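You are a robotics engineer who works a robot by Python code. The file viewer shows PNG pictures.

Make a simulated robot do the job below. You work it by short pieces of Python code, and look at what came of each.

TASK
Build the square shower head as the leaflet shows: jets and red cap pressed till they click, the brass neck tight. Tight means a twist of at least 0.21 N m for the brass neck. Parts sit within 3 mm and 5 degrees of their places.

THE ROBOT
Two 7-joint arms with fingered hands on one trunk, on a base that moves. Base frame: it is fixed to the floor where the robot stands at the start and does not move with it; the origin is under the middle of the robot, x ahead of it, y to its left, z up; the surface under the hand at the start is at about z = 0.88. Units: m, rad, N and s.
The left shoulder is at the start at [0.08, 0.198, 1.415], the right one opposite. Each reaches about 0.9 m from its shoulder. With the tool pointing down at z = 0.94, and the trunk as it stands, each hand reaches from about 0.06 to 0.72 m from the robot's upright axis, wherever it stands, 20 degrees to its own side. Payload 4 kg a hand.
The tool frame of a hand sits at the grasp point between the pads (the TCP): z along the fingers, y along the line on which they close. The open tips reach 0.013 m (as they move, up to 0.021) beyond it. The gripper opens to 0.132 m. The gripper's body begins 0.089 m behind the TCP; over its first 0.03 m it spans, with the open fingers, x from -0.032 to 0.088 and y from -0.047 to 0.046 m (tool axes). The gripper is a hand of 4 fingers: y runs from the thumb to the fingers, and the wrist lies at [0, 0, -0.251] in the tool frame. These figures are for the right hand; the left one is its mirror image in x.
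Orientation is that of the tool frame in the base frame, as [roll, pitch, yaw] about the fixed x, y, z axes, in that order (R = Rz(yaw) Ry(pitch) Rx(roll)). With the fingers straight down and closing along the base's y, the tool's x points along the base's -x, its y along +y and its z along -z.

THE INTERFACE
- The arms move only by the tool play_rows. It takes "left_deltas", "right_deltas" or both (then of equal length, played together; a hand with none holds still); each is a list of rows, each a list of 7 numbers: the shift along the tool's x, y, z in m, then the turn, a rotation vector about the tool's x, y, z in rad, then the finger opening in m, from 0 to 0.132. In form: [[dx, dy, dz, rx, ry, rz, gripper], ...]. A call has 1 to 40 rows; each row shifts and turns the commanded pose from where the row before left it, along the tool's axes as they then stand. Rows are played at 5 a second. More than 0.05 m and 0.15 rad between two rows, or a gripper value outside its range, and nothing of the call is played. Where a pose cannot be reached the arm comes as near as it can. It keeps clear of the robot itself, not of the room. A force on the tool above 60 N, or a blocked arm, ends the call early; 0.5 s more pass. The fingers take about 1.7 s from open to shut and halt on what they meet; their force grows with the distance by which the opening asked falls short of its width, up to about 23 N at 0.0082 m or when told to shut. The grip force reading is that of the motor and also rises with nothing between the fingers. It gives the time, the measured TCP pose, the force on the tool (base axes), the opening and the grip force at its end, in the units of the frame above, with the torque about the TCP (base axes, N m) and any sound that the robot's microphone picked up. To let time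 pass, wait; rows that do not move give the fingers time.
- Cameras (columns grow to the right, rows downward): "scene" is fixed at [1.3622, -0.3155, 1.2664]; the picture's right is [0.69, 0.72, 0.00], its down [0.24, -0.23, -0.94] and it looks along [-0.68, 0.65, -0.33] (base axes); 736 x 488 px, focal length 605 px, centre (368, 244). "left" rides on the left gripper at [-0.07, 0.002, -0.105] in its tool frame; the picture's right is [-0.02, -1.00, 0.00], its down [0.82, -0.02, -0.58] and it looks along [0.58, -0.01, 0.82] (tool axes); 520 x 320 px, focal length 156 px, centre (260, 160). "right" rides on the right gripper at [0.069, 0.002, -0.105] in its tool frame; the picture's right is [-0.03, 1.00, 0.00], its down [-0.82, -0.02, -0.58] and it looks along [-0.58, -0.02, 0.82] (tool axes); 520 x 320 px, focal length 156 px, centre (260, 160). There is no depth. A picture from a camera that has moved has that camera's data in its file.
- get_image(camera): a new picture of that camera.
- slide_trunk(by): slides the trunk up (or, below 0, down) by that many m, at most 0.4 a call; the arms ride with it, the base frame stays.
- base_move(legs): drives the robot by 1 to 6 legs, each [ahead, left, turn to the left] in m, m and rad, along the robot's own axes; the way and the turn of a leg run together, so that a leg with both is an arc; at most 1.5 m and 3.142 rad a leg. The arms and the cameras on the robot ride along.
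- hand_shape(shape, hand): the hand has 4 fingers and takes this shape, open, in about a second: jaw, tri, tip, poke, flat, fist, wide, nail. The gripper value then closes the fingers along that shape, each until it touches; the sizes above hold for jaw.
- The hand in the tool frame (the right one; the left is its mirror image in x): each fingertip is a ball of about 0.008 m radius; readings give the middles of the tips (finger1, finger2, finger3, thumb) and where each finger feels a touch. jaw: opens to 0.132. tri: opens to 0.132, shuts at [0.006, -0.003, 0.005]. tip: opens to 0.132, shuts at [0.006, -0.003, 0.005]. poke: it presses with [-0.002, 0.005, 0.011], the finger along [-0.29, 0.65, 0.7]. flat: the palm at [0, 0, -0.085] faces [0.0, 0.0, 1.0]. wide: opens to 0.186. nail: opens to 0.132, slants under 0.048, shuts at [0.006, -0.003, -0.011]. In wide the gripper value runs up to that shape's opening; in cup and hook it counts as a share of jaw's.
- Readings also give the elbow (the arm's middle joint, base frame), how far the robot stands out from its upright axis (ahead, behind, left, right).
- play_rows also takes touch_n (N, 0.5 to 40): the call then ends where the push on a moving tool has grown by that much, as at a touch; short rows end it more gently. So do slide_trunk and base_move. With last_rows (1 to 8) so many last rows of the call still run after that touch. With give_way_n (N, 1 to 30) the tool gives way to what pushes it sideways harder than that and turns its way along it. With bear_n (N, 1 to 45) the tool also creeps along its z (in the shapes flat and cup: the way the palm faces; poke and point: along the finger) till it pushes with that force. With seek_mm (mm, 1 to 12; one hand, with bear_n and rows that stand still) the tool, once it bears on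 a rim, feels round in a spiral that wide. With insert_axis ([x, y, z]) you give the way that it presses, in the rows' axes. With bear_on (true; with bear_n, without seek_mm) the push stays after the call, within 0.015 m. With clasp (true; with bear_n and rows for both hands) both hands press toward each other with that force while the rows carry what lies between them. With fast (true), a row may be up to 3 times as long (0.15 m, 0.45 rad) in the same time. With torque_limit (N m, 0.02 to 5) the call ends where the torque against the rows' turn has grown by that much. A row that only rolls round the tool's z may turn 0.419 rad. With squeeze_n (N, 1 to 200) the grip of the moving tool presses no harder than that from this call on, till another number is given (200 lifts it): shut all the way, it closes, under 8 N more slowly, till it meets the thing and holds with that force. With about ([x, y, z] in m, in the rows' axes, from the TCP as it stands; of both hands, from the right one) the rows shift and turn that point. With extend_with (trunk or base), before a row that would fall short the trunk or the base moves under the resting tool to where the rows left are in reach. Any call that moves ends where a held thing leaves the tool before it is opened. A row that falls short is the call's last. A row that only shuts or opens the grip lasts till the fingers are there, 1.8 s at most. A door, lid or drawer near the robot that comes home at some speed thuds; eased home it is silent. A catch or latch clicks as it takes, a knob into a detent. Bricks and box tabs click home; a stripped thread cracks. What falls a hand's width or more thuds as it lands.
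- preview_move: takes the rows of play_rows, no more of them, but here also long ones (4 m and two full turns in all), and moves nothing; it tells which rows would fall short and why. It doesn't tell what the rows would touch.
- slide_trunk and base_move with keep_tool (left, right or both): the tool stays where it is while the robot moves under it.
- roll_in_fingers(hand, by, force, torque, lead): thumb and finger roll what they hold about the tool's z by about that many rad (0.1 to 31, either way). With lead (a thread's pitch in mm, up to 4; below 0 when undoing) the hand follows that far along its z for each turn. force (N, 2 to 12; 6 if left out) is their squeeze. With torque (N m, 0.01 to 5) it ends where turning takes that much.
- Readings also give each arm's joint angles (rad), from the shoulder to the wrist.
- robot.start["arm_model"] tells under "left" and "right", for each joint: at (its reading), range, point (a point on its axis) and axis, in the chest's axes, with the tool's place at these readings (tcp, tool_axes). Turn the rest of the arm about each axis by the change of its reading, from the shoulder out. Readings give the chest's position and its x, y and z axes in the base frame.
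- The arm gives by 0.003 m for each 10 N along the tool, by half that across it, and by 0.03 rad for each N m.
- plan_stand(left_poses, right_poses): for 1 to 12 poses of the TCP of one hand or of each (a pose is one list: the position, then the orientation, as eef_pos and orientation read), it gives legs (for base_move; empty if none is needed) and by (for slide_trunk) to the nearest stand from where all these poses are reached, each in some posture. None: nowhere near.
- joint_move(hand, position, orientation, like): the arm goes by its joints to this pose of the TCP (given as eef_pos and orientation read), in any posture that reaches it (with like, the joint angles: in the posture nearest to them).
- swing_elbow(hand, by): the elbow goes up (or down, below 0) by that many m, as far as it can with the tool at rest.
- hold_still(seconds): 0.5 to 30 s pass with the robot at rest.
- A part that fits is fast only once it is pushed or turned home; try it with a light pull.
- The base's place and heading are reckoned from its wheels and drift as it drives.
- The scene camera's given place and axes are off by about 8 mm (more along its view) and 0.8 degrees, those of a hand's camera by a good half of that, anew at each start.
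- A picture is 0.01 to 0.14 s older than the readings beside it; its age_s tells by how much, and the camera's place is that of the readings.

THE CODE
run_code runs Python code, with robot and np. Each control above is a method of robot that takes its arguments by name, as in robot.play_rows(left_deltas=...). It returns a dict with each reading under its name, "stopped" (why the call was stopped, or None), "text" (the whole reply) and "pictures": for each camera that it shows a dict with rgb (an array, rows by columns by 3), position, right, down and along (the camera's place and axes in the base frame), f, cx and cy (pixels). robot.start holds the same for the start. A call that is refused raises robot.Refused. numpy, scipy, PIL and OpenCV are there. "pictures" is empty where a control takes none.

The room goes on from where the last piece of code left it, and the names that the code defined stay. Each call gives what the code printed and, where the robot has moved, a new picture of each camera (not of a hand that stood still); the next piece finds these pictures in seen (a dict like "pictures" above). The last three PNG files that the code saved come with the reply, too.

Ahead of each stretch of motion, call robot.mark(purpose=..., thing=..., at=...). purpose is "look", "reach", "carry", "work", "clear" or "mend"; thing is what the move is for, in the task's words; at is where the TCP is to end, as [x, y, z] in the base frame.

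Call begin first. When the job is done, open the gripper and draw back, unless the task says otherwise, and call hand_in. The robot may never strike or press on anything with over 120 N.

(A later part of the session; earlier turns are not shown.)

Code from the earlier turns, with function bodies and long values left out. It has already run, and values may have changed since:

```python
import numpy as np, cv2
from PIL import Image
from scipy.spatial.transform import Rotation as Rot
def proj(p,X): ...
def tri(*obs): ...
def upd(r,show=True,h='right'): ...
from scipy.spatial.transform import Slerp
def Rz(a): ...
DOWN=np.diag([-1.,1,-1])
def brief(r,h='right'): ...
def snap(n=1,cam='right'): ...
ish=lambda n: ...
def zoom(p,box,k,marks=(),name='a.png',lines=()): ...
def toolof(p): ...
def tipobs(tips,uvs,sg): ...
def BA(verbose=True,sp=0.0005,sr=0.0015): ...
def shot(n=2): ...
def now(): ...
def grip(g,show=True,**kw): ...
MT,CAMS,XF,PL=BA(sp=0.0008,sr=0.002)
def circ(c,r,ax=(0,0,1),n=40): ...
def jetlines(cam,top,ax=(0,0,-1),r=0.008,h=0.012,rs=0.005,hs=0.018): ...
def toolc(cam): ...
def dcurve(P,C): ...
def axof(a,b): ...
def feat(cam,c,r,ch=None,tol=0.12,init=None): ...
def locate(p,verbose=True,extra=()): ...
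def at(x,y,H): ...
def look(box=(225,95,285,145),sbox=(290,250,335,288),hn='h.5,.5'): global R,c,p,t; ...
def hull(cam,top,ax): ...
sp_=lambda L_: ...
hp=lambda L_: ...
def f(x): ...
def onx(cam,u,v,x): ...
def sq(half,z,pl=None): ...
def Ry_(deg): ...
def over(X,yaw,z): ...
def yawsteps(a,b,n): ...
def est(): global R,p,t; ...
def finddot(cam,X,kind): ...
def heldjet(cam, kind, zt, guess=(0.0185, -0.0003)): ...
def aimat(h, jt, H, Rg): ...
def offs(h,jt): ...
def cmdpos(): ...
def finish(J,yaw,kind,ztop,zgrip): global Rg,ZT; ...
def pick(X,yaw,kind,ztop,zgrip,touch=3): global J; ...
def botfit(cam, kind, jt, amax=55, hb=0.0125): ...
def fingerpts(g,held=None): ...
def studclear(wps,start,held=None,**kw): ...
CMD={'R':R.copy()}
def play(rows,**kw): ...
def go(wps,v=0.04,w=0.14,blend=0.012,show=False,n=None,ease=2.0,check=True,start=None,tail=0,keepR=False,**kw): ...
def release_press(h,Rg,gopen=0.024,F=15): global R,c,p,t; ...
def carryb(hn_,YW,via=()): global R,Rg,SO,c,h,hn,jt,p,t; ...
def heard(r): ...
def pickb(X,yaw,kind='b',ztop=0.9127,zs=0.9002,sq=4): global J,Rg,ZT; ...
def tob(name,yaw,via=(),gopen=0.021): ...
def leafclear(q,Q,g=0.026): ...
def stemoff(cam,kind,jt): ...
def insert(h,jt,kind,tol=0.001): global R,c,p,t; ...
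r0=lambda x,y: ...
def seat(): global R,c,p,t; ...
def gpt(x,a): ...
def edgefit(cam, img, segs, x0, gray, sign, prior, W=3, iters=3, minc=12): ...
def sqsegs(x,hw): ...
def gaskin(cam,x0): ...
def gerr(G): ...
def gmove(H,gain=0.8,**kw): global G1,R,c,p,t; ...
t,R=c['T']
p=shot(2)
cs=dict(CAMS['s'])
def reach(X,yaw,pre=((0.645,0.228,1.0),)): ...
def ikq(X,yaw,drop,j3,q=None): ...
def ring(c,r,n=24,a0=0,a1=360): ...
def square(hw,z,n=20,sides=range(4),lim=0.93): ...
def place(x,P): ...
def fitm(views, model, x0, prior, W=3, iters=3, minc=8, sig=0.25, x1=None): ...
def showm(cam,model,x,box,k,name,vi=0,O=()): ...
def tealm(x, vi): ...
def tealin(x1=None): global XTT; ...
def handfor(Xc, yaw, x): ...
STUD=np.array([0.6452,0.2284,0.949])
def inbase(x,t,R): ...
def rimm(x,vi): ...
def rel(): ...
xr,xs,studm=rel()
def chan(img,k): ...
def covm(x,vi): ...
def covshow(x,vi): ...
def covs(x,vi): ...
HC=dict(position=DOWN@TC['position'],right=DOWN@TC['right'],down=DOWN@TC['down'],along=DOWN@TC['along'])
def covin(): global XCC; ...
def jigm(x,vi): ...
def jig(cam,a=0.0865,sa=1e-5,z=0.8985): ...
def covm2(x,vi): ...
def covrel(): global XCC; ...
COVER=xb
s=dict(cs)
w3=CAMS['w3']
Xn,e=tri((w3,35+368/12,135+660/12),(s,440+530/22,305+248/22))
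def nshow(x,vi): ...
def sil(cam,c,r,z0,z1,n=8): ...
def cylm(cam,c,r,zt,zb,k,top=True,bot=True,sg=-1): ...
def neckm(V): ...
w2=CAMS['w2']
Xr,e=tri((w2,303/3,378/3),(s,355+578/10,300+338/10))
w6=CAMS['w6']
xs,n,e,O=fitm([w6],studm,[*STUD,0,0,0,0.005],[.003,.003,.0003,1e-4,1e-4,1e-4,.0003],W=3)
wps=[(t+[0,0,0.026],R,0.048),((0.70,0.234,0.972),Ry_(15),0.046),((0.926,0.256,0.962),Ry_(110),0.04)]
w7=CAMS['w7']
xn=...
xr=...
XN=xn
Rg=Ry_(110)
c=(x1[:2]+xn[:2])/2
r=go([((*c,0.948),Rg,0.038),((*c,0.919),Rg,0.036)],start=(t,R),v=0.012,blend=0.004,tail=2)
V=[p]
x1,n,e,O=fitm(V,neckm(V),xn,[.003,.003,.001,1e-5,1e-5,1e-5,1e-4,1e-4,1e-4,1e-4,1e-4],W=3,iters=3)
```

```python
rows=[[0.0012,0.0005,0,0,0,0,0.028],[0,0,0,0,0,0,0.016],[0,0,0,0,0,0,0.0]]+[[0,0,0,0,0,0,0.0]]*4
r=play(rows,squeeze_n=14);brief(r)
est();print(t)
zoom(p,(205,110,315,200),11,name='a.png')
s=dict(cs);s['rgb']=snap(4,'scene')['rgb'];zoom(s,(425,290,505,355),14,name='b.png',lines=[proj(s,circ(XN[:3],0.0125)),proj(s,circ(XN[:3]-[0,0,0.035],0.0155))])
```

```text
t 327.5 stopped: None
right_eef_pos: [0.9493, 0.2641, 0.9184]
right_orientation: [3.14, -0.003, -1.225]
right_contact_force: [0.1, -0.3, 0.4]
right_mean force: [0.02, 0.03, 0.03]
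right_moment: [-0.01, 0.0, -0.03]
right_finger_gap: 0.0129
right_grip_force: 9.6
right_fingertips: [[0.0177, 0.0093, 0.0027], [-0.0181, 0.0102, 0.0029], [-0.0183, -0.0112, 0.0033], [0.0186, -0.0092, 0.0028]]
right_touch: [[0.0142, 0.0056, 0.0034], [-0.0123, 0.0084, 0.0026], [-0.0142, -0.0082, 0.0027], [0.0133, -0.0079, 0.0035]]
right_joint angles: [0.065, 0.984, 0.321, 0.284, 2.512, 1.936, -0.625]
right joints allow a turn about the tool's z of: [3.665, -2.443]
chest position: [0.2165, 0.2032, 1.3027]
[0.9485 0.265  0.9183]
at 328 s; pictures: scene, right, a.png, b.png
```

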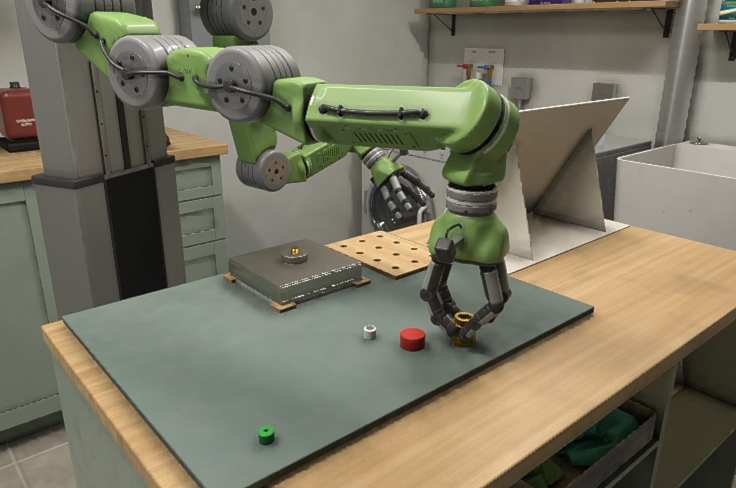

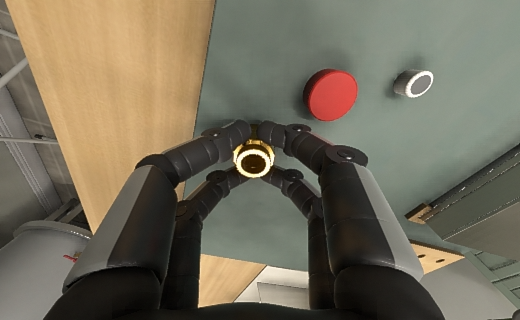

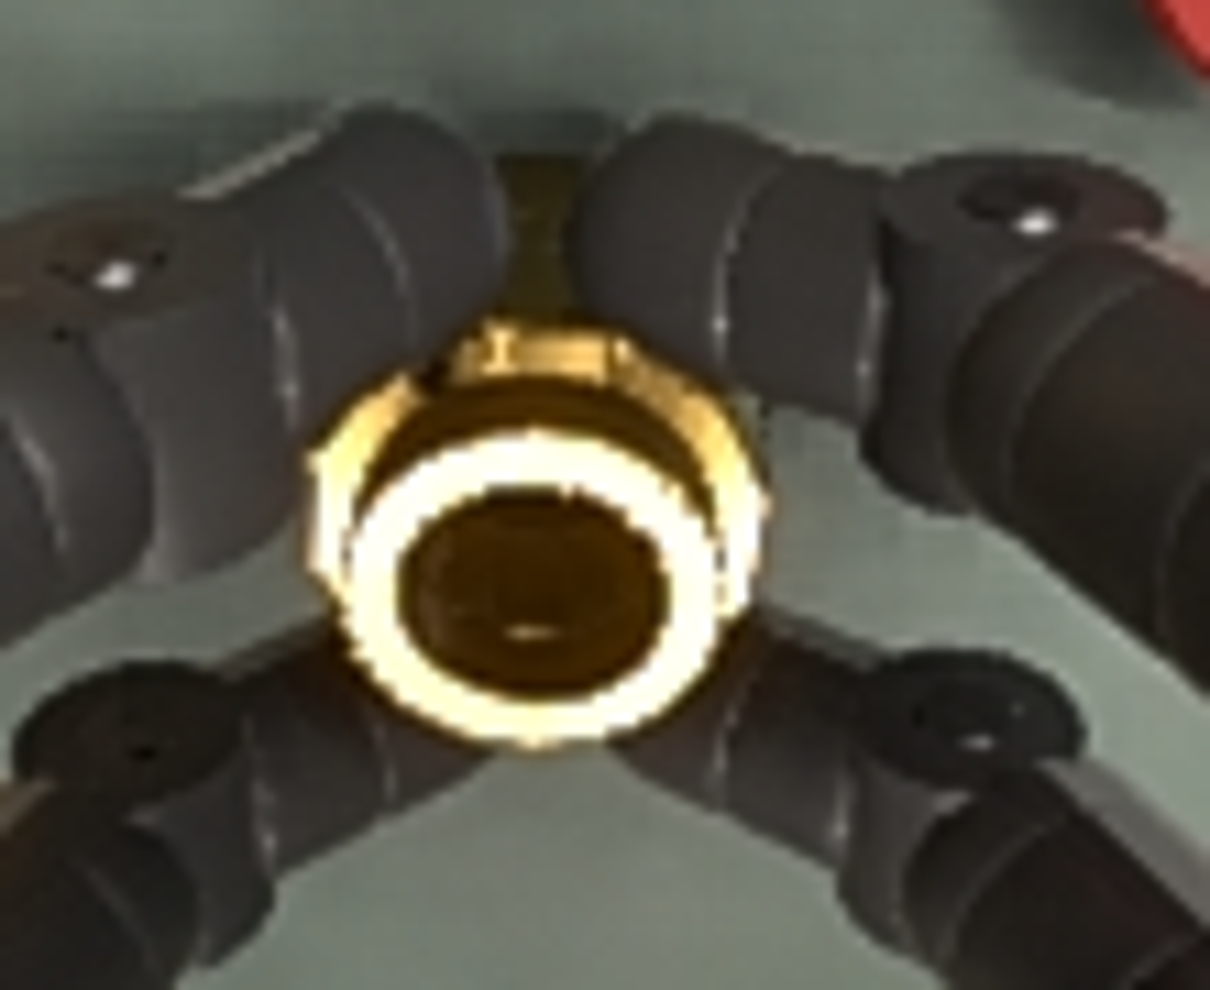

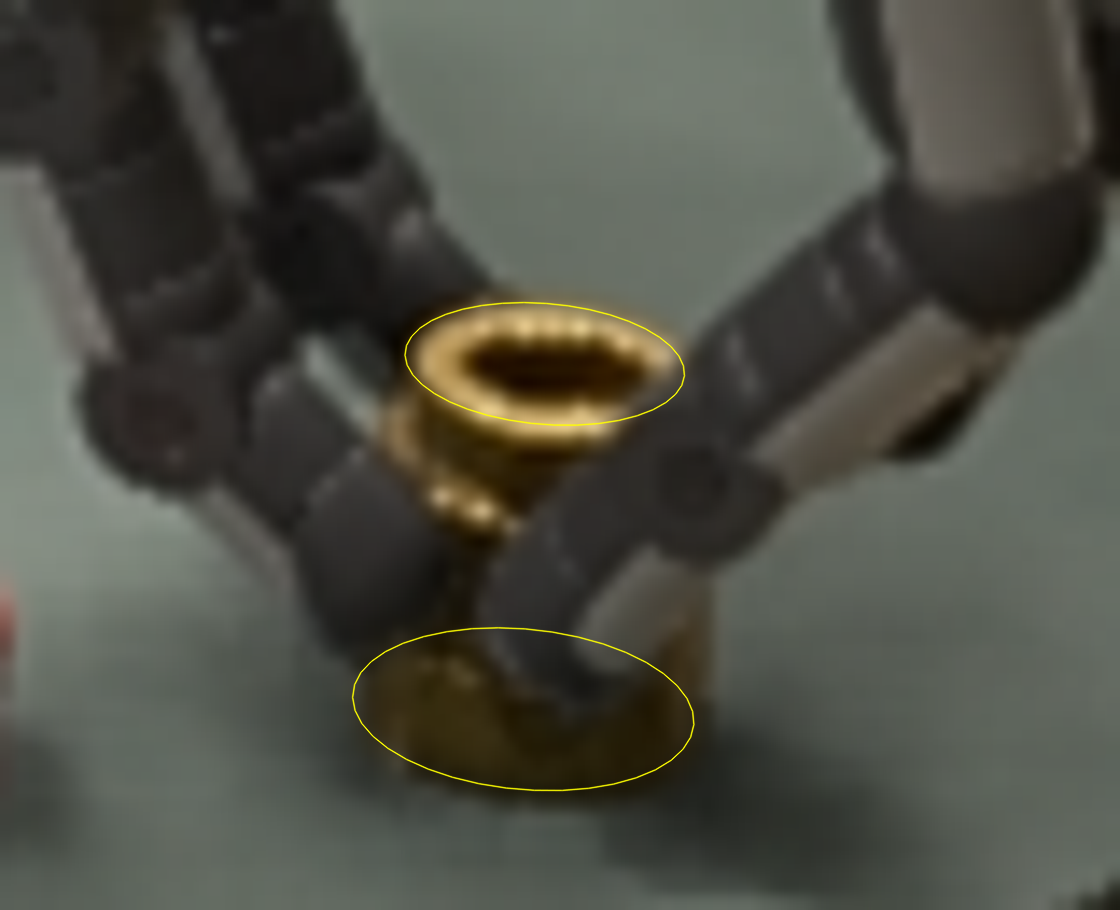

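```python
robot.mark(purpose='carry',thing='brass neck',at=[0.645,0.228,0.97])
r=go([(t+[0,0,0.03],R,0.0),((0.924,0.256,0.975),R,0.0)],start=(t,R),v=0.018,blend=0.008,ease=2.5,tail=0);print(r['stopped'])
r=upd(robot.slide_trunk(by=0.12,keep_tool='right'),False);brief(r)
est();s=dict(cs);s['rgb']=snap(5,'scene')['rgb']
def nin(x,vi):
    cam=VV[vi];c=x[:3]
    if vi==0:
        return [(*ring([0,0,0],0.0086,24),'lum',1),(*ring([0,0,0],0.0125,24),'lum',-1),(*ring([0,0,-0.008],0.0153,4,255,285),'lum',-1),(*ring([0,0,-0.008],0.0153,4,75,105),'lum',-1)]
    P,N,a=sil(cam,c,0.0153,-0.022,-0.034);a-=np.degrees(x[5])
    return [(P@Rz(-x[5]).T,np.c_[N[:,:3]@Rz(-x[5]).T,N[:,3:]],'lum',1),(*ring([0,0,-0.035],0.0153,14,a-75,a+75),'lum',1),(*ring([0,0,0],0.0125,10,a-90,a+90),'lum',0)]
VV=[p,s]
def neckfit(x0):
    x,n,e,O=fitm(VV,nin,x0,[.003,.003,.002,.05,.05,1e-5],W=2.5,iters=3)
    U=R@DOWN.T;ax=place(x,np.array([[0,0,1.]]))[0]-x[:3];b=place(x,np.array([[0,0,-0.035]]))[0]
    print('neck top',x[:3].round(4),'tilt',np.degrees(x[3:5]).round(1),n,e,'| in hand top',(U.T@(x[:3]-t)).round(4),'bottom',(U.T@(b-t)).round(4));return x,U.T@(x[:3]-t),U.T@(b-t)
x,nt,nb=neckfit([*(t+[0,0,0.0105]),0,0,np.radians(110)])
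u=proj(s,t);showm(s,nin,x,(int(u[0])-35,int(u[1])-28,int(u[0])+35,int(u[1])+35),16,'a.png',1);showm(p,nin,x,(215,120,295,190),14,'b.png',0)
```

```text
None
t 331.9 stopped: None
right_eef_pos: [0.9244, 0.2568, 0.9748]
right_orientation: [3.14, -0.004, -1.225]
right_contact_force: [0.4, -0.2, -1.5]
right_moment: [0.0, -0.04, -0.02]
right_finger_gap: 0.013
right_grip_force: 14.4
right_fingertips: [[0.0177, 0.0093, 0.0027], [-0.0173, 0.0087, 0.0035], [-0.0183, -0.0112, 0.0033], [0.0189, -0.0087, 0.0019]]
right_touch: [[0.0142, 0.0056, 0.0068], [-0.0139, 0.0062, 0.0056], [-0.0144, -0.0073, 0.0066], [0.0151, -0.0062, 0.0023]]
right_joint angles: [0.063, 0.78, 0.393, 0.368, 2.545, 1.868, -0.59]
chest position: [0.2179, 0.204, 1.4242]
neck top [0.9245 0.2587 0.9835] tilt [0.  0.6] 87 0.24 | in hand top [ 0.0013 -0.0011  0.0095] bottom [ 0.0016 -0.0008 -0.0255]
at 332 s; pictures: scene, right, left, a.png, b.png
```

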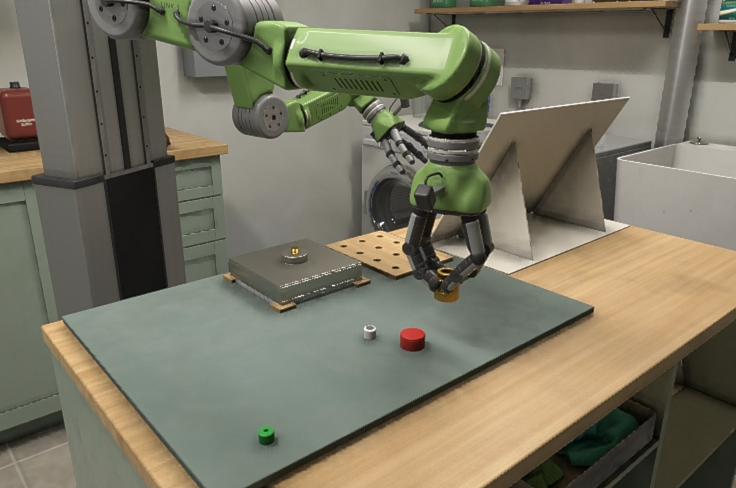

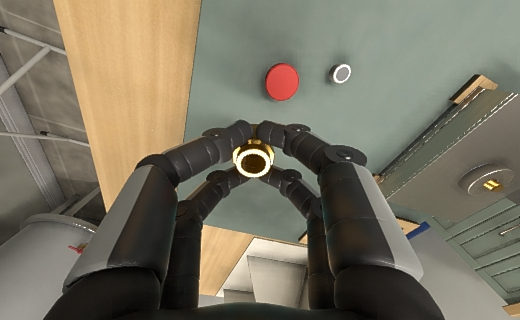

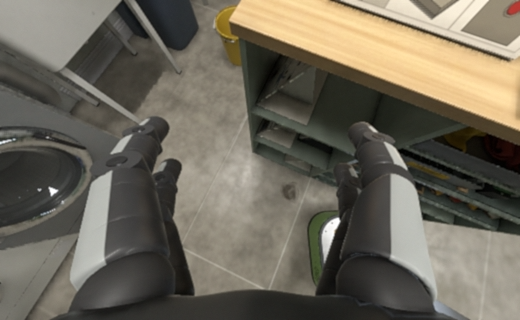

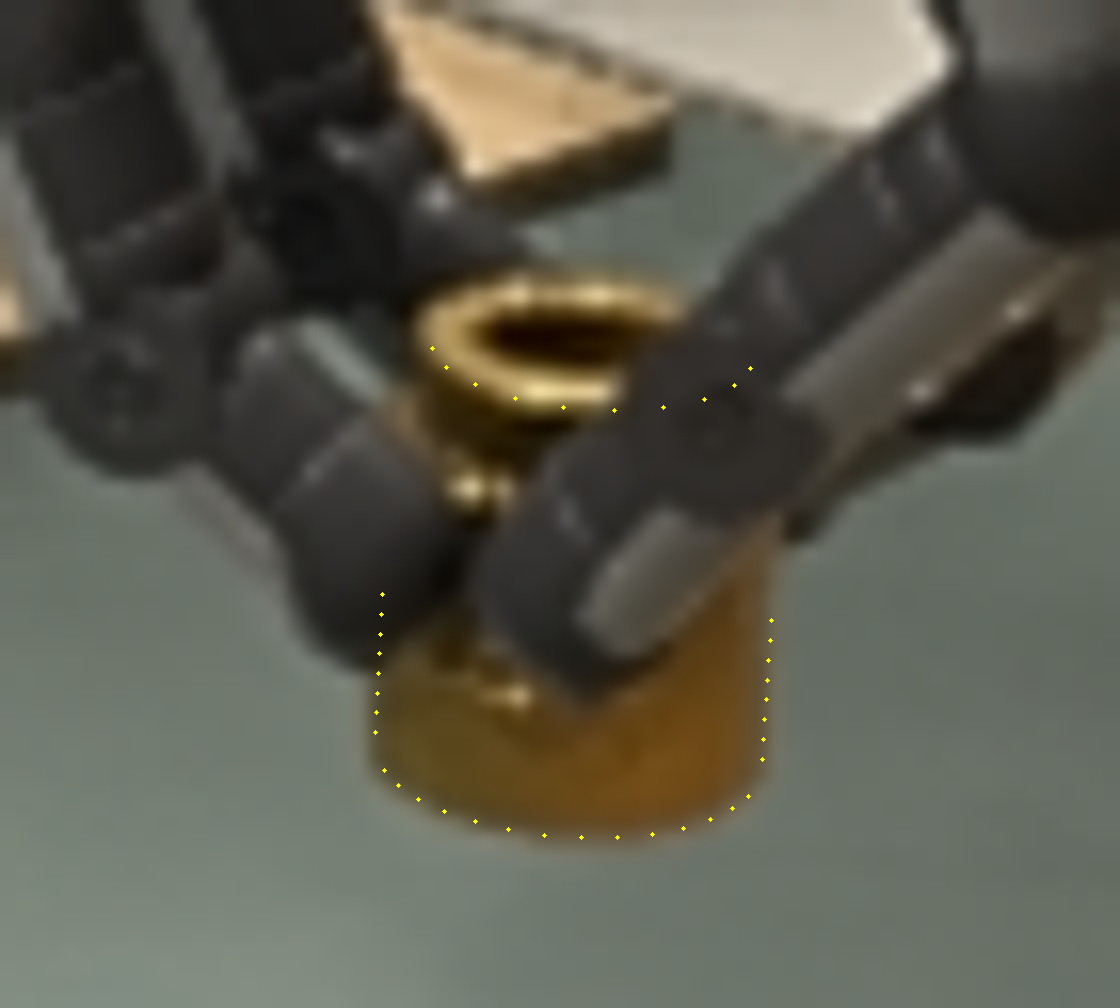

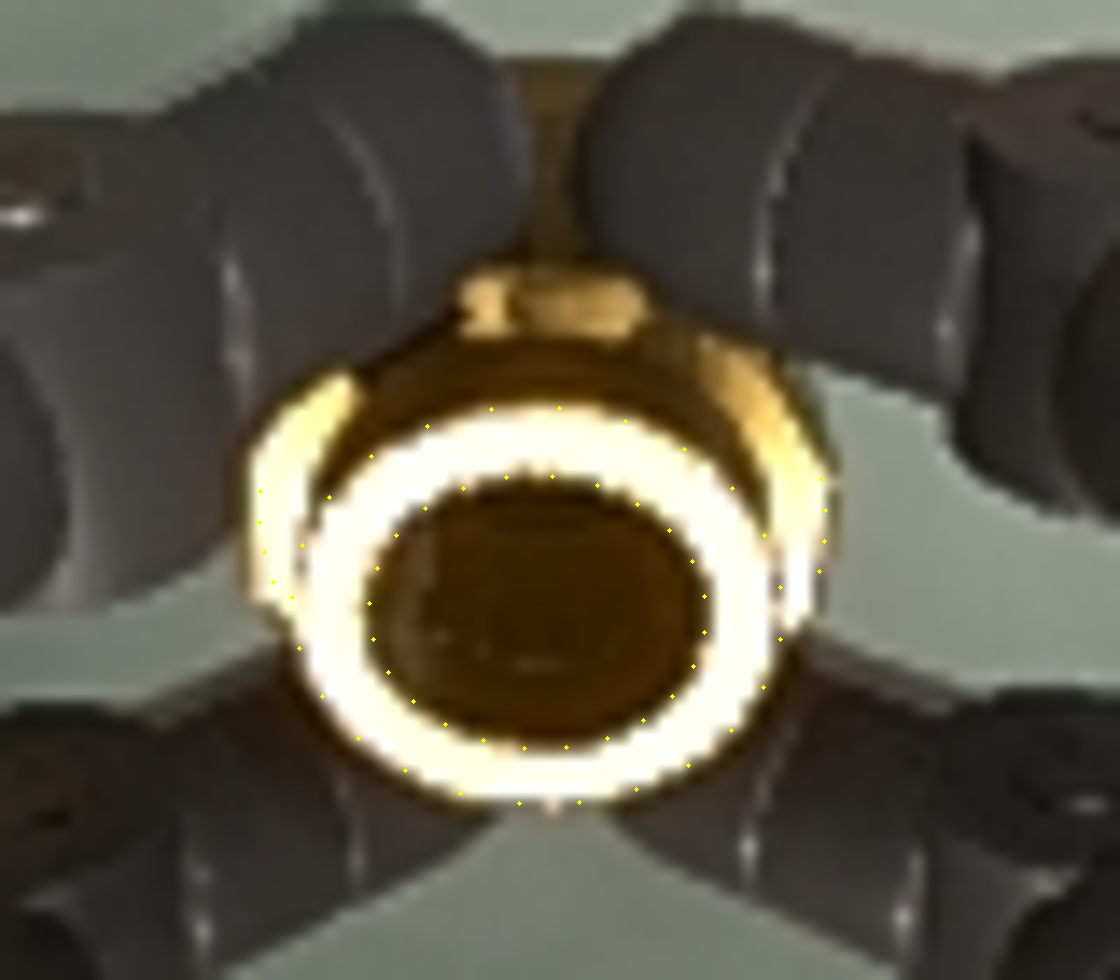

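```python
CMD['R']=Slerp([0,1],Rot.from_matrix([CMD['R'],R])) (0.5).as_matrix()
NB=np.array([0.0005,-0.0008,-0.0245])
Q=Ry_(222);q=np.array([*STUD[:2],0.954])-Q@DOWN.T@NB;print(q)
r=go([(q+[0.04,0.004,0.008],Ry_(207),0.0),(q,Q,0.0)],start=(t,R),v=0.03,blend=0.008,ease=2.5,tail=2);brief(r)
est();s=dict(cs);s['rgb']=snap(5,'scene')['rgb'];print(t)
Image.fromarray(p['rgb']).resize((1560,960),Image.BICUBIC).save('a.png')
zoom(s,(260,205,330,275),15,name='b.png',lines=[proj(s,circ(STUD,0.005)),proj(s,circ(t+R@DOWN.T@NB,0.0153))])
```

```text
[0.6461 0.2281 0.9785]
t 336.8 stopped: None
right_eef_pos: [0.648, 0.2264, 0.9774]
right_orientation: [-3.139, -0.003, 0.732]
right_contact_force: [0.0, 0.3, -2.0]
right_mean force: [0.09, 0.1, -1.54]
right_moment: [-0.04, -0.02, -0.03]
right_finger_gap: 0.0131
right_grip_force: 13.9
right_fingertips: [[0.0177, 0.0093, 0.0027], [-0.0178, 0.008, 0.0021], [-0.0183, -0.0112, 0.0033], [0.0189, -0.0087, 0.0019]]
right_touch: [[0.0146, 0.0057, 0.0071], [-0.0142, 0.0061, 0.0053], [-0.0139, -0.0078, 0.0062], [0.0157, -0.0054, 0.0023]]
right_joint angles: [-0.138, -0.752, 1.47, 1.075, 2.342, 2.243, -2.557]
right joints allow a turn about the tool's z of: [5.934, -0.524]
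chest position: [0.2154, 0.2036, 1.4239]
[0.6471 0.2268 0.9777]
at 337 s; pictures: scene, right, a.png, b.png
```

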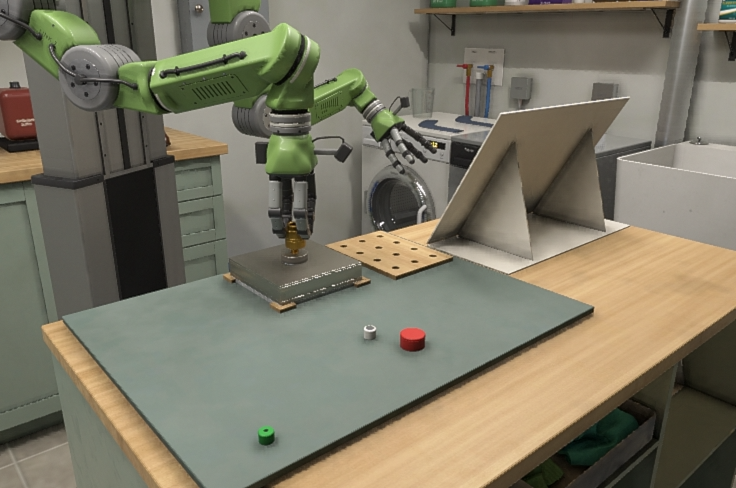

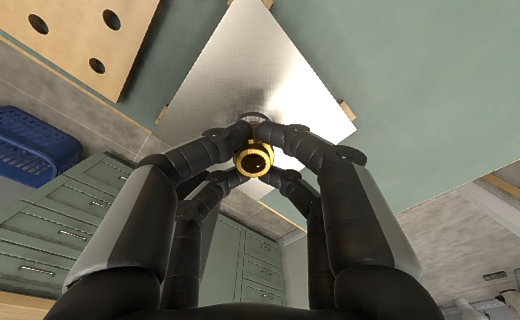

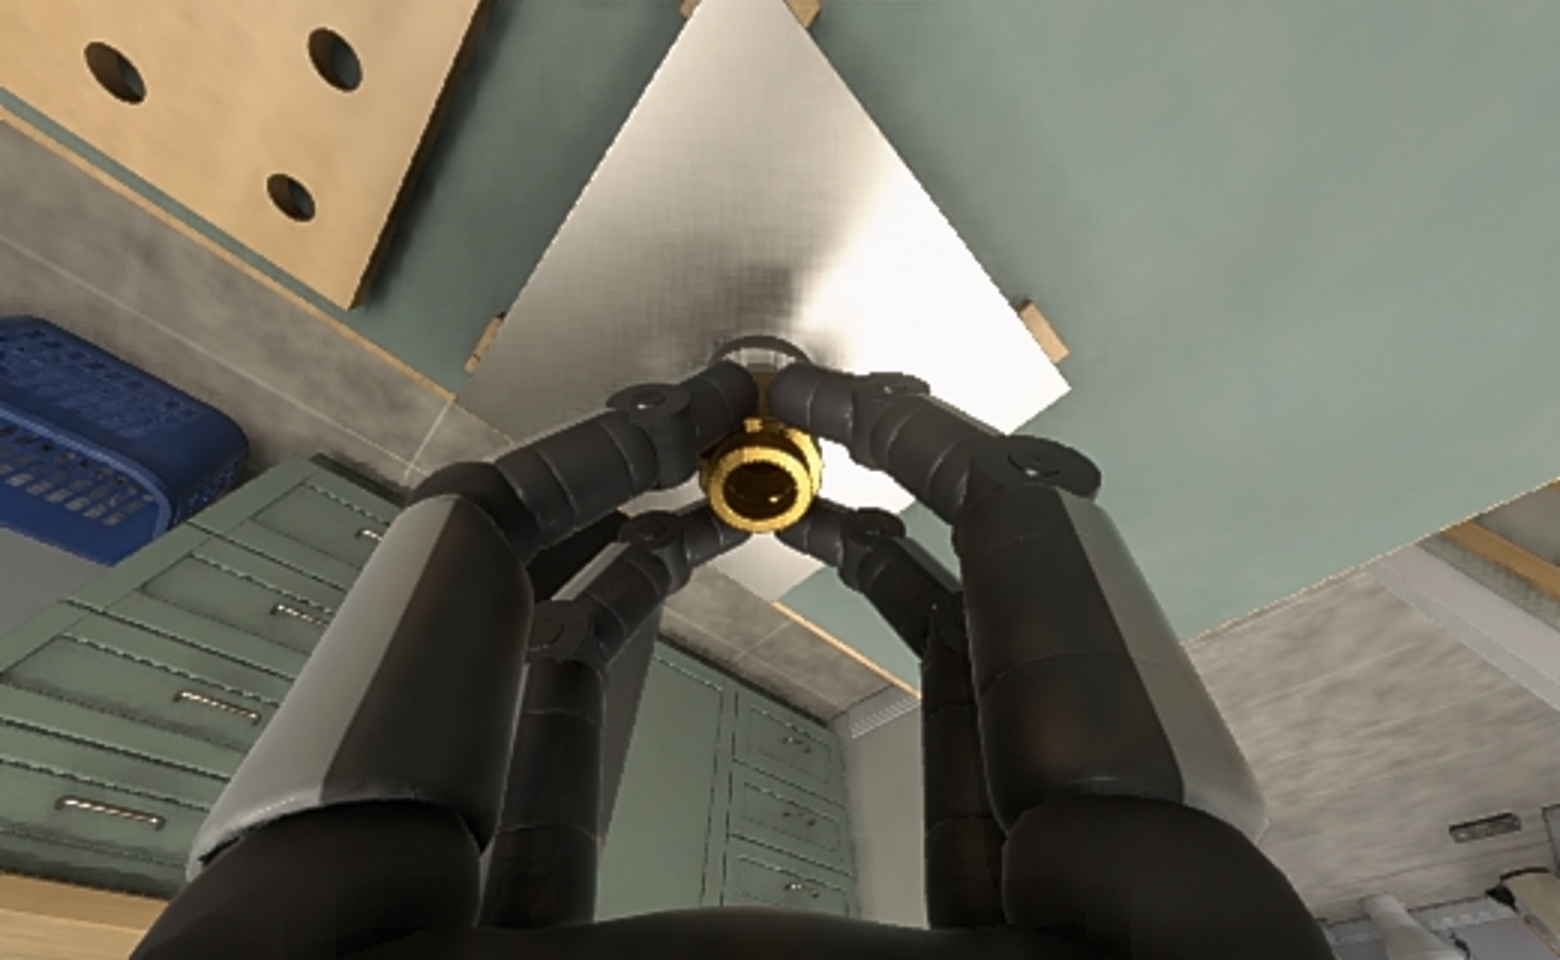

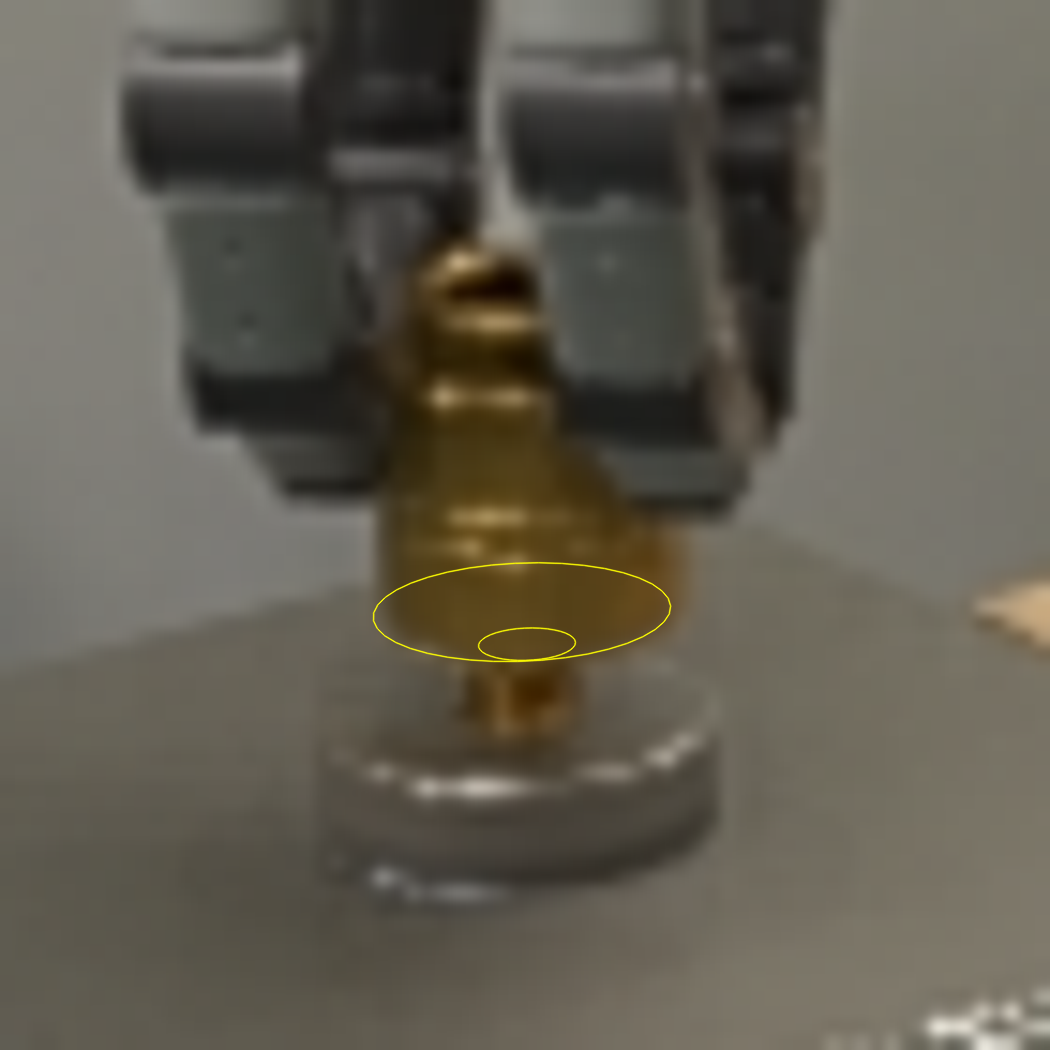

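```python
def covw(x,vi): return [(*square(0.0752,0,30),'warm',-1),(*square(0.0752,0,30),'lum',-1)]
def covloc(show=None):
    x,n,e,O=fitm([p],covw,[*COVER[:2],0.9285,0,0,COVER[5]],[.004,.004,.001,.002,.002,.03],W=3,iters=3,minc=10);print('cover seen',x[:3].round(4),np.degrees(x[3:6]).round(2),n,e)
    if show: showm(p,covw,x,(135,0,375,215),6,show)
    return x
xc=covloc('a.png');sn=xc[:2]+[0.0009,0.0007]
def ntop():
    cam=dict(p);cam.update(HC)
    m=lambda x,vi:[(*ring([0,0,0],0.0087,24),'lum',1),(*ring([0,0,0],0.0124,24),'lum',-1)]
    x,n,e,O=fitm([cam],m,[0.0005,-0.001,0.0105,0,0,0],[.002,.003,.002,1e-4,1e-4,1e-5],W=2.5);print('neck top in hand',x[:3].round(4),n,e);return x
ntop()
b=t+R@DOWN.T@NB;print('bottom',b.round(4),'off',(b[:2]-sn).round(4))
g=chan(s['rgb'],'brass')
for v0,v1 in [(241,246),(250,254)]:
    prof=g[v0:v1,278:314].mean(0);w=np.clip(prof-np.median(np.r_[prof[:4],prof[-4:]]),0,None);w=np.minimum(w/(0.5*w.max()),1);w[w<0.15]=0;print(v0,278.5+(w*np.arange(36)).sum()/w.sum(),w.sum(),proj(s,[*STUD[:2],0.9565 if v0<245 else 0.944]))
```

```text
cover seen [0.6431 0.2268 0.9287] [-0.01 -0.13 -2.98] 122 0.19
neck top in hand [ 0.0007 -0.0011  0.0101] 47 0.11
bottom [0.6463 0.2272 0.9532] off [ 0.0022 -0.0004]
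241 296.68644794790015 22.071890477928637 [294.9284 243.3638]
250 294.71462878952514 8.770932748564858 [295.2157 250.923 ]
at 337 s; pictures: a.png
```

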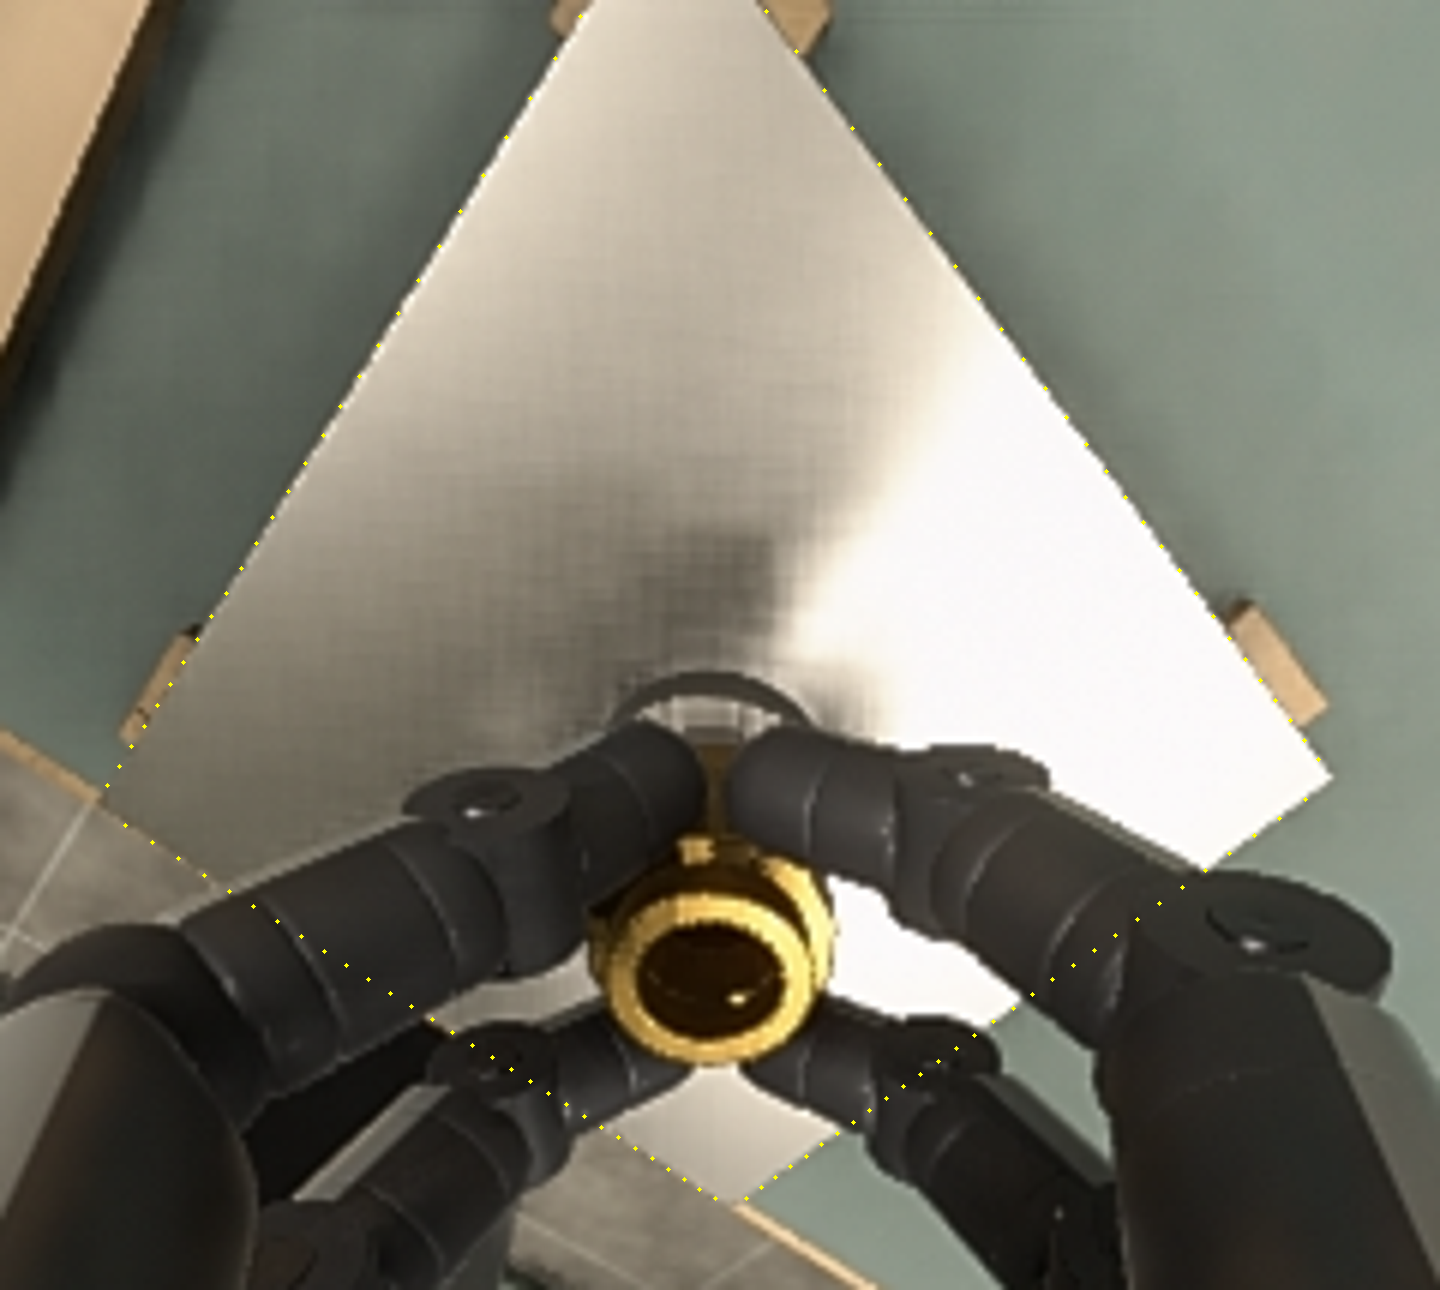

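```python
CMD['R']=Slerp([0,1],Rot.from_matrix([CMD['R'],R])) (0.5).as_matrix()
dl=R.T@np.array([-0.002,0.0004,0]);d=R.T@np.array([0,0,-1.0])
rows=[[*(dl*0.6+d*0.001),0,0,0,0],[*(dl*0.4+d*0.001),0,0,0,0]]+[[*(d*0.0012),0,0,0,0.0] for k in range(11)]
r=play(rows,touch_n=3.0);brief(r)
est();print(t);xc=covloc();ntop()
b=t+R@DOWN.T@NB;print('bottom',b.round(4),'off',(b[:2]-xc[:2]-[0.0009,0.0007]).round(4))
s=dict(cs);s['rgb']=snap(5,'scene')['rgb']
zoom(s,(260,205,330,275),15,name='b.png',lines=[proj(s,circ(t+R@DOWN.T@NB,0.0153))])
```

```text
t 338.6 stopped: stopped in row 7 (right hand): the force on the tool changed by as much as was asked; the commanded pose now lies on the row's line, as far along as the tool got
right_eef_pos: [0.6445, 0.2282, 0.9729]
right_orientation: [-3.141, -0.002, 0.732]
right_contact_force: [-0.6, -0.7, -1.9]
right_moment: [-0.05, 0.0, -0.05]
right_finger_gap: 0.0131
right_grip_force: 13.7
right_fingertips: [[0.0177, 0.0093, 0.0027], [-0.0178, 0.008, 0.0021], [-0.0183, -0.0112, 0.0033], [0.02, -0.0094, 0.0017]]
right_touch: [[0.0139, 0.0062, 0.0065], [-0.0139, 0.006, 0.0076], [-0.0148, -0.008, 0.0058], [0.0147, -0.0071, 0.0022]]
right_joint angles: [-0.143, -0.752, 1.456, 1.08, 2.349, 2.229, -2.541]
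right joints allow a turn about the tool's z of: [5.934, -0.524]
chest position: [0.2155, 0.2032, 1.4239]
stopped in row 7 (right hand): the force on the tool changed by as much as was asked; the commanded pose now lies on the row's line, as far along as the tool got
[0.6436 0.2277 0.9724]
cover seen [0.6414 0.2279 0.928 ] [ 0.02 -0.12 -2.91] 119 0.19
neck top in hand [ 0.0004 -0.0012  0.0103] 46 0.19
bottom [0.6427 0.228  0.9479] off [ 0.0004 -0.0006]
at 339 s; pictures: scene, right, b.png
```

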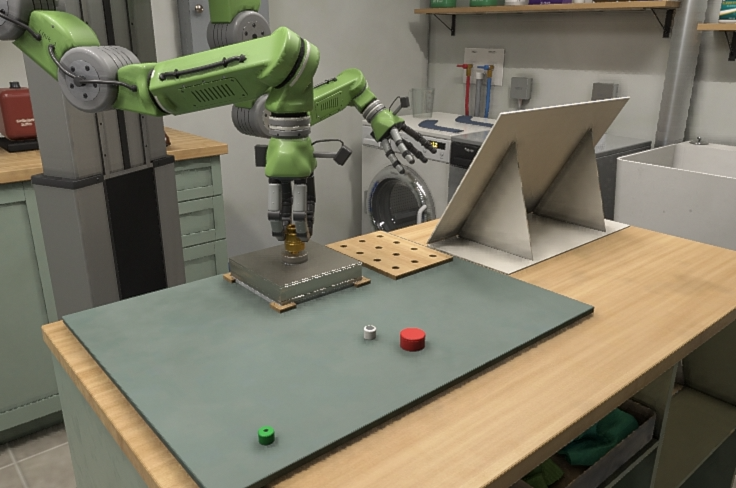

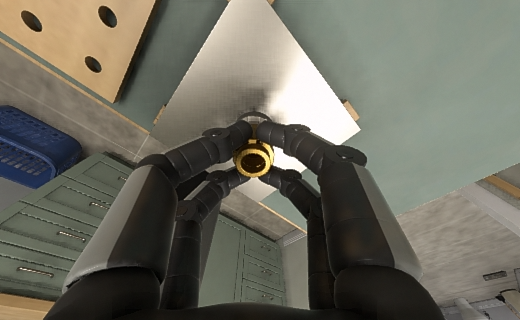

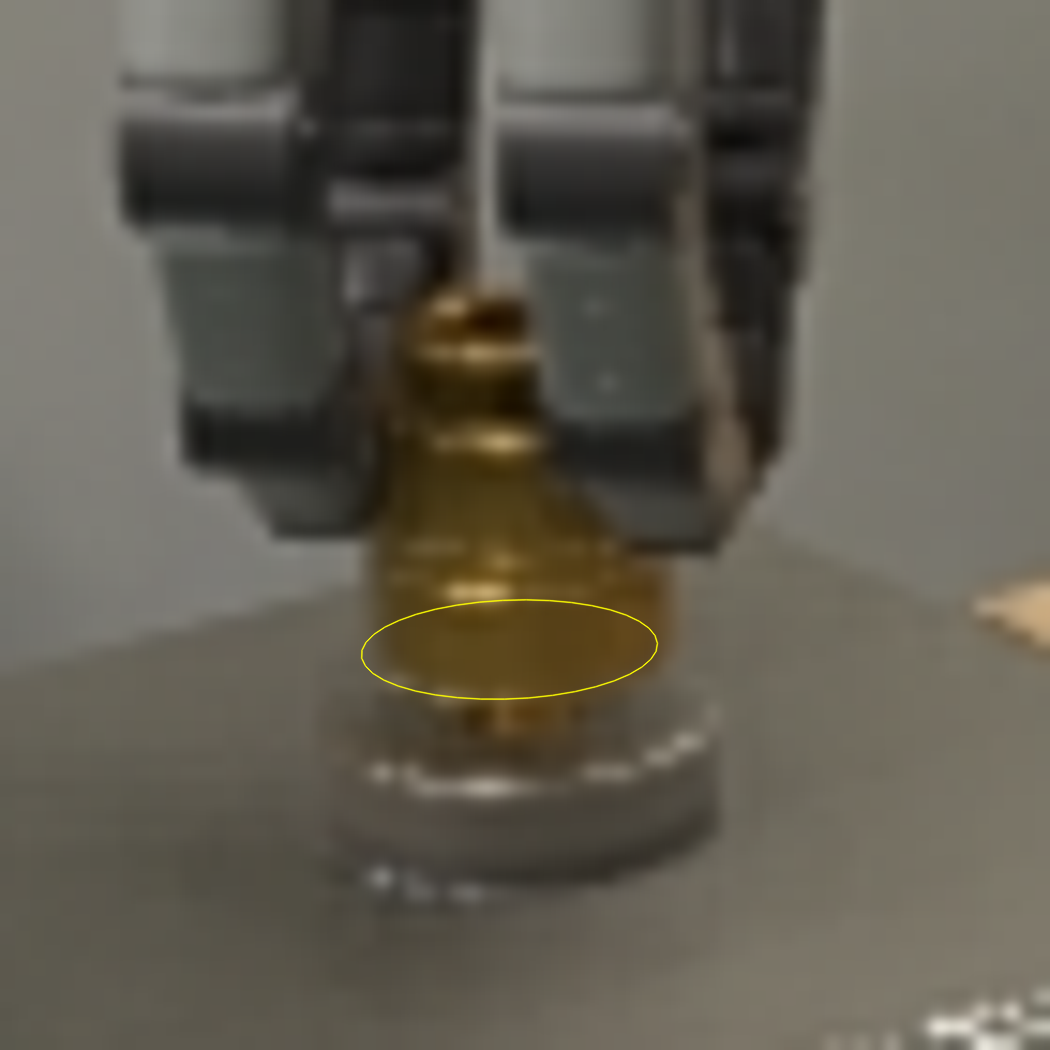

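```python
robot.mark(purpose='work',thing='brass neck',at=[0.645,0.228,0.965])
rows=[[0,0,0,0,0,0,0]]*2+[[0,0,0,0,0,a,0] for a in (0.1,0.2,0.26,0.26,0.26,0.26,0.26,0.26,0.2)]
r=play(rows,bear_n=4,torque_limit=0.2);brief(r)
est();print(t);xc=covloc();xt=ntop();print('top z',(t+R@DOWN.T@xt[:3]).round(4))
s=dict(cs);s['rgb']=snap(5,'scene')['rgb']
zoom(s,(260,205,330,275),15,name='b.png',lines=[proj(s,circ(t+R@DOWN.T@NB,0.0153))])
```

```text
t 341.3 stopped: None
right_eef_pos: [0.6448, 0.2282, 0.9723]
right_orientation: [-3.141, 0.004, -1.329]
right_contact_force: [-2.0, 0.8, 3.5]
right_moment: [0.02, 0.03, 0.01]
right_finger_gap: 0.0135
right_grip_force: 14.4
right_fingertips: [[0.0177, 0.0093, 0.0027], [-0.0178, 0.008, 0.0021], [-0.0183, -0.0112, 0.0033], [0.02, -0.0094, 0.0017]]
right_touch: [[0.0142, 0.0056, 0.0077], [-0.0141, 0.0054, 0.0071], [-0.0146, -0.008, 0.0065], [0.0151, -0.0063, 0.0024]]
right_joint angles: [-0.147, -0.564, 1.107, 1.367, 2.189, 2.463, -0.641]
right joints allow a turn about the tool's z of: [3.84, -2.618]
chest position: [0.2146, 0.204, 1.4225]
[0.6434 0.2293 0.9718]
cover seen [0.6438 0.2294 0.9276] [ 0.23 -0.02 -3.58] 142 0.18
neck top in hand [ 0.0003 -0.0013  0.0108] 47 0.12
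top z [0.6447 0.2299 0.9827]
at 341 s; pictures: scene, right, b.png
```

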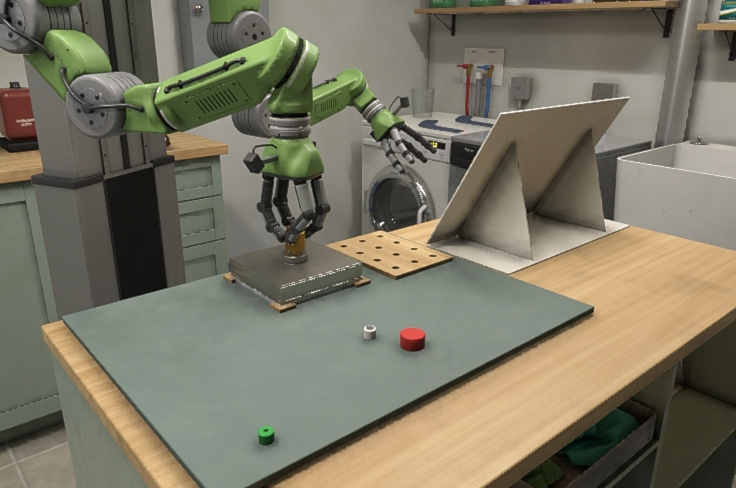

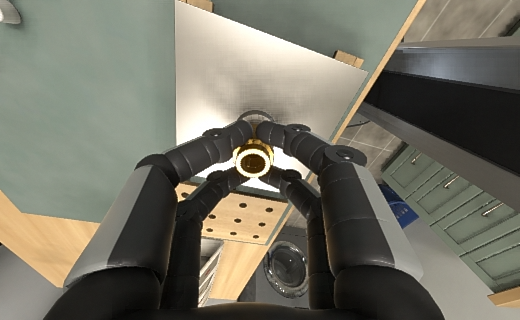

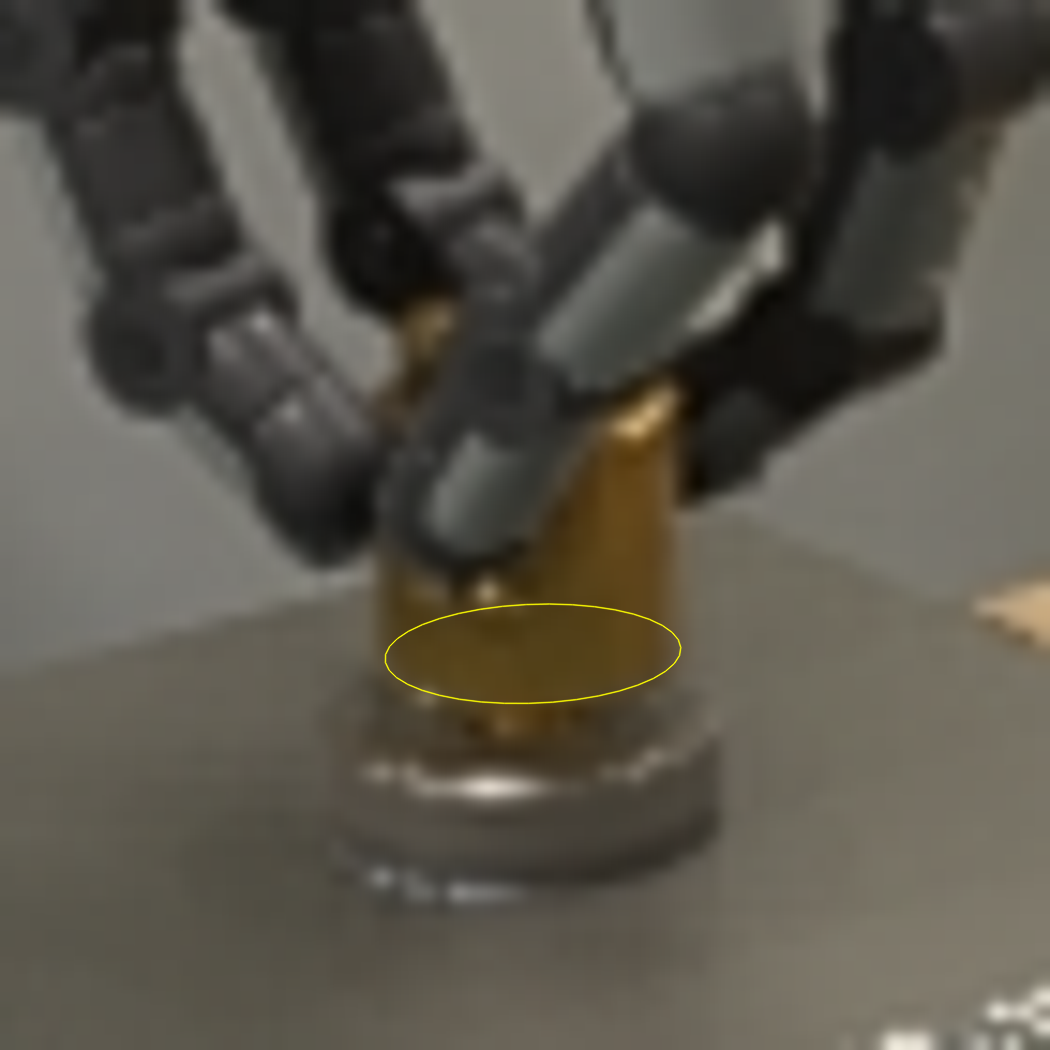

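```python
rows=[[0,0,0,0,0,a,0] for a in [0.12,0.24]+[0.3]*10+[0.2,0.1]]
print(robot.preview_move(right_deltas=rows)['text'][:120])
r=play(rows,bear_n=4,torque_limit=0.2);brief(r)
def neckstat(name='b.png'):
    global s
    est();print('tcp',t.round(4));xc=covloc();xt=ntop();X=t+R@DOWN.T@xt[:3];print('neck top',X.round(4),'over cover',(X-xc[:3]).round(4))
    s=dict(cs);s['rgb']=snap(5,'scene')['rgb'];zoom(s,(260,205,330,275),15,name=name,lines=[proj(s,circ([*STUD[:2],0.9395],0.0153))])
neckstat()
```

```text
every row is in reach
right fingertips at the last pose, as now bent (base frame): [[0.658, 0.243, 0.968], [0.647, 0.208
t 344.5 stopped: None
right_eef_pos: [0.6456, 0.2283, 0.9714]
right_orientation: [3.138, 0.003, 1.296]
right_contact_force: [3.0, -2.0, 3.0]
right_moment: [-0.08, -0.05, 0.04]
right_finger_gap: 0.0135
right_grip_force: 15.0
right_fingertips: [[0.0177, 0.0093, 0.0027], [-0.0178, 0.008, 0.0021], [-0.0183, -0.0112, 0.0033], [0.0205, -0.0081, 0.0018]]
right_touch: [[0.0137, 0.006, 0.0084], [-0.0142, 0.0056, 0.0084], [-0.0136, -0.0073, 0.0077], [0.0149, -0.0061, 0.0019]]
right_joint angles: [-0.147, -0.237, 0.52, 1.785, 1.822, 2.883, 2.658]
right joints allow a turn about the tool's z of: [0.175, -6.283]
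chest position: [0.2152, 0.2038, 1.4242]
tcp [0.6447 0.2285 0.9718]
cover seen [0.6425 0.2281 0.9287] [-0.34  0.01 -3.12] 137 0.2
neck top in hand [ 0.0007 -0.001   0.0103] 48 0.25
neck top [0.6435 0.2281 0.9822] over cover [ 0.0009 -0.0001  0.0534]
at 344 s; pictures: scene, right, b.png
```

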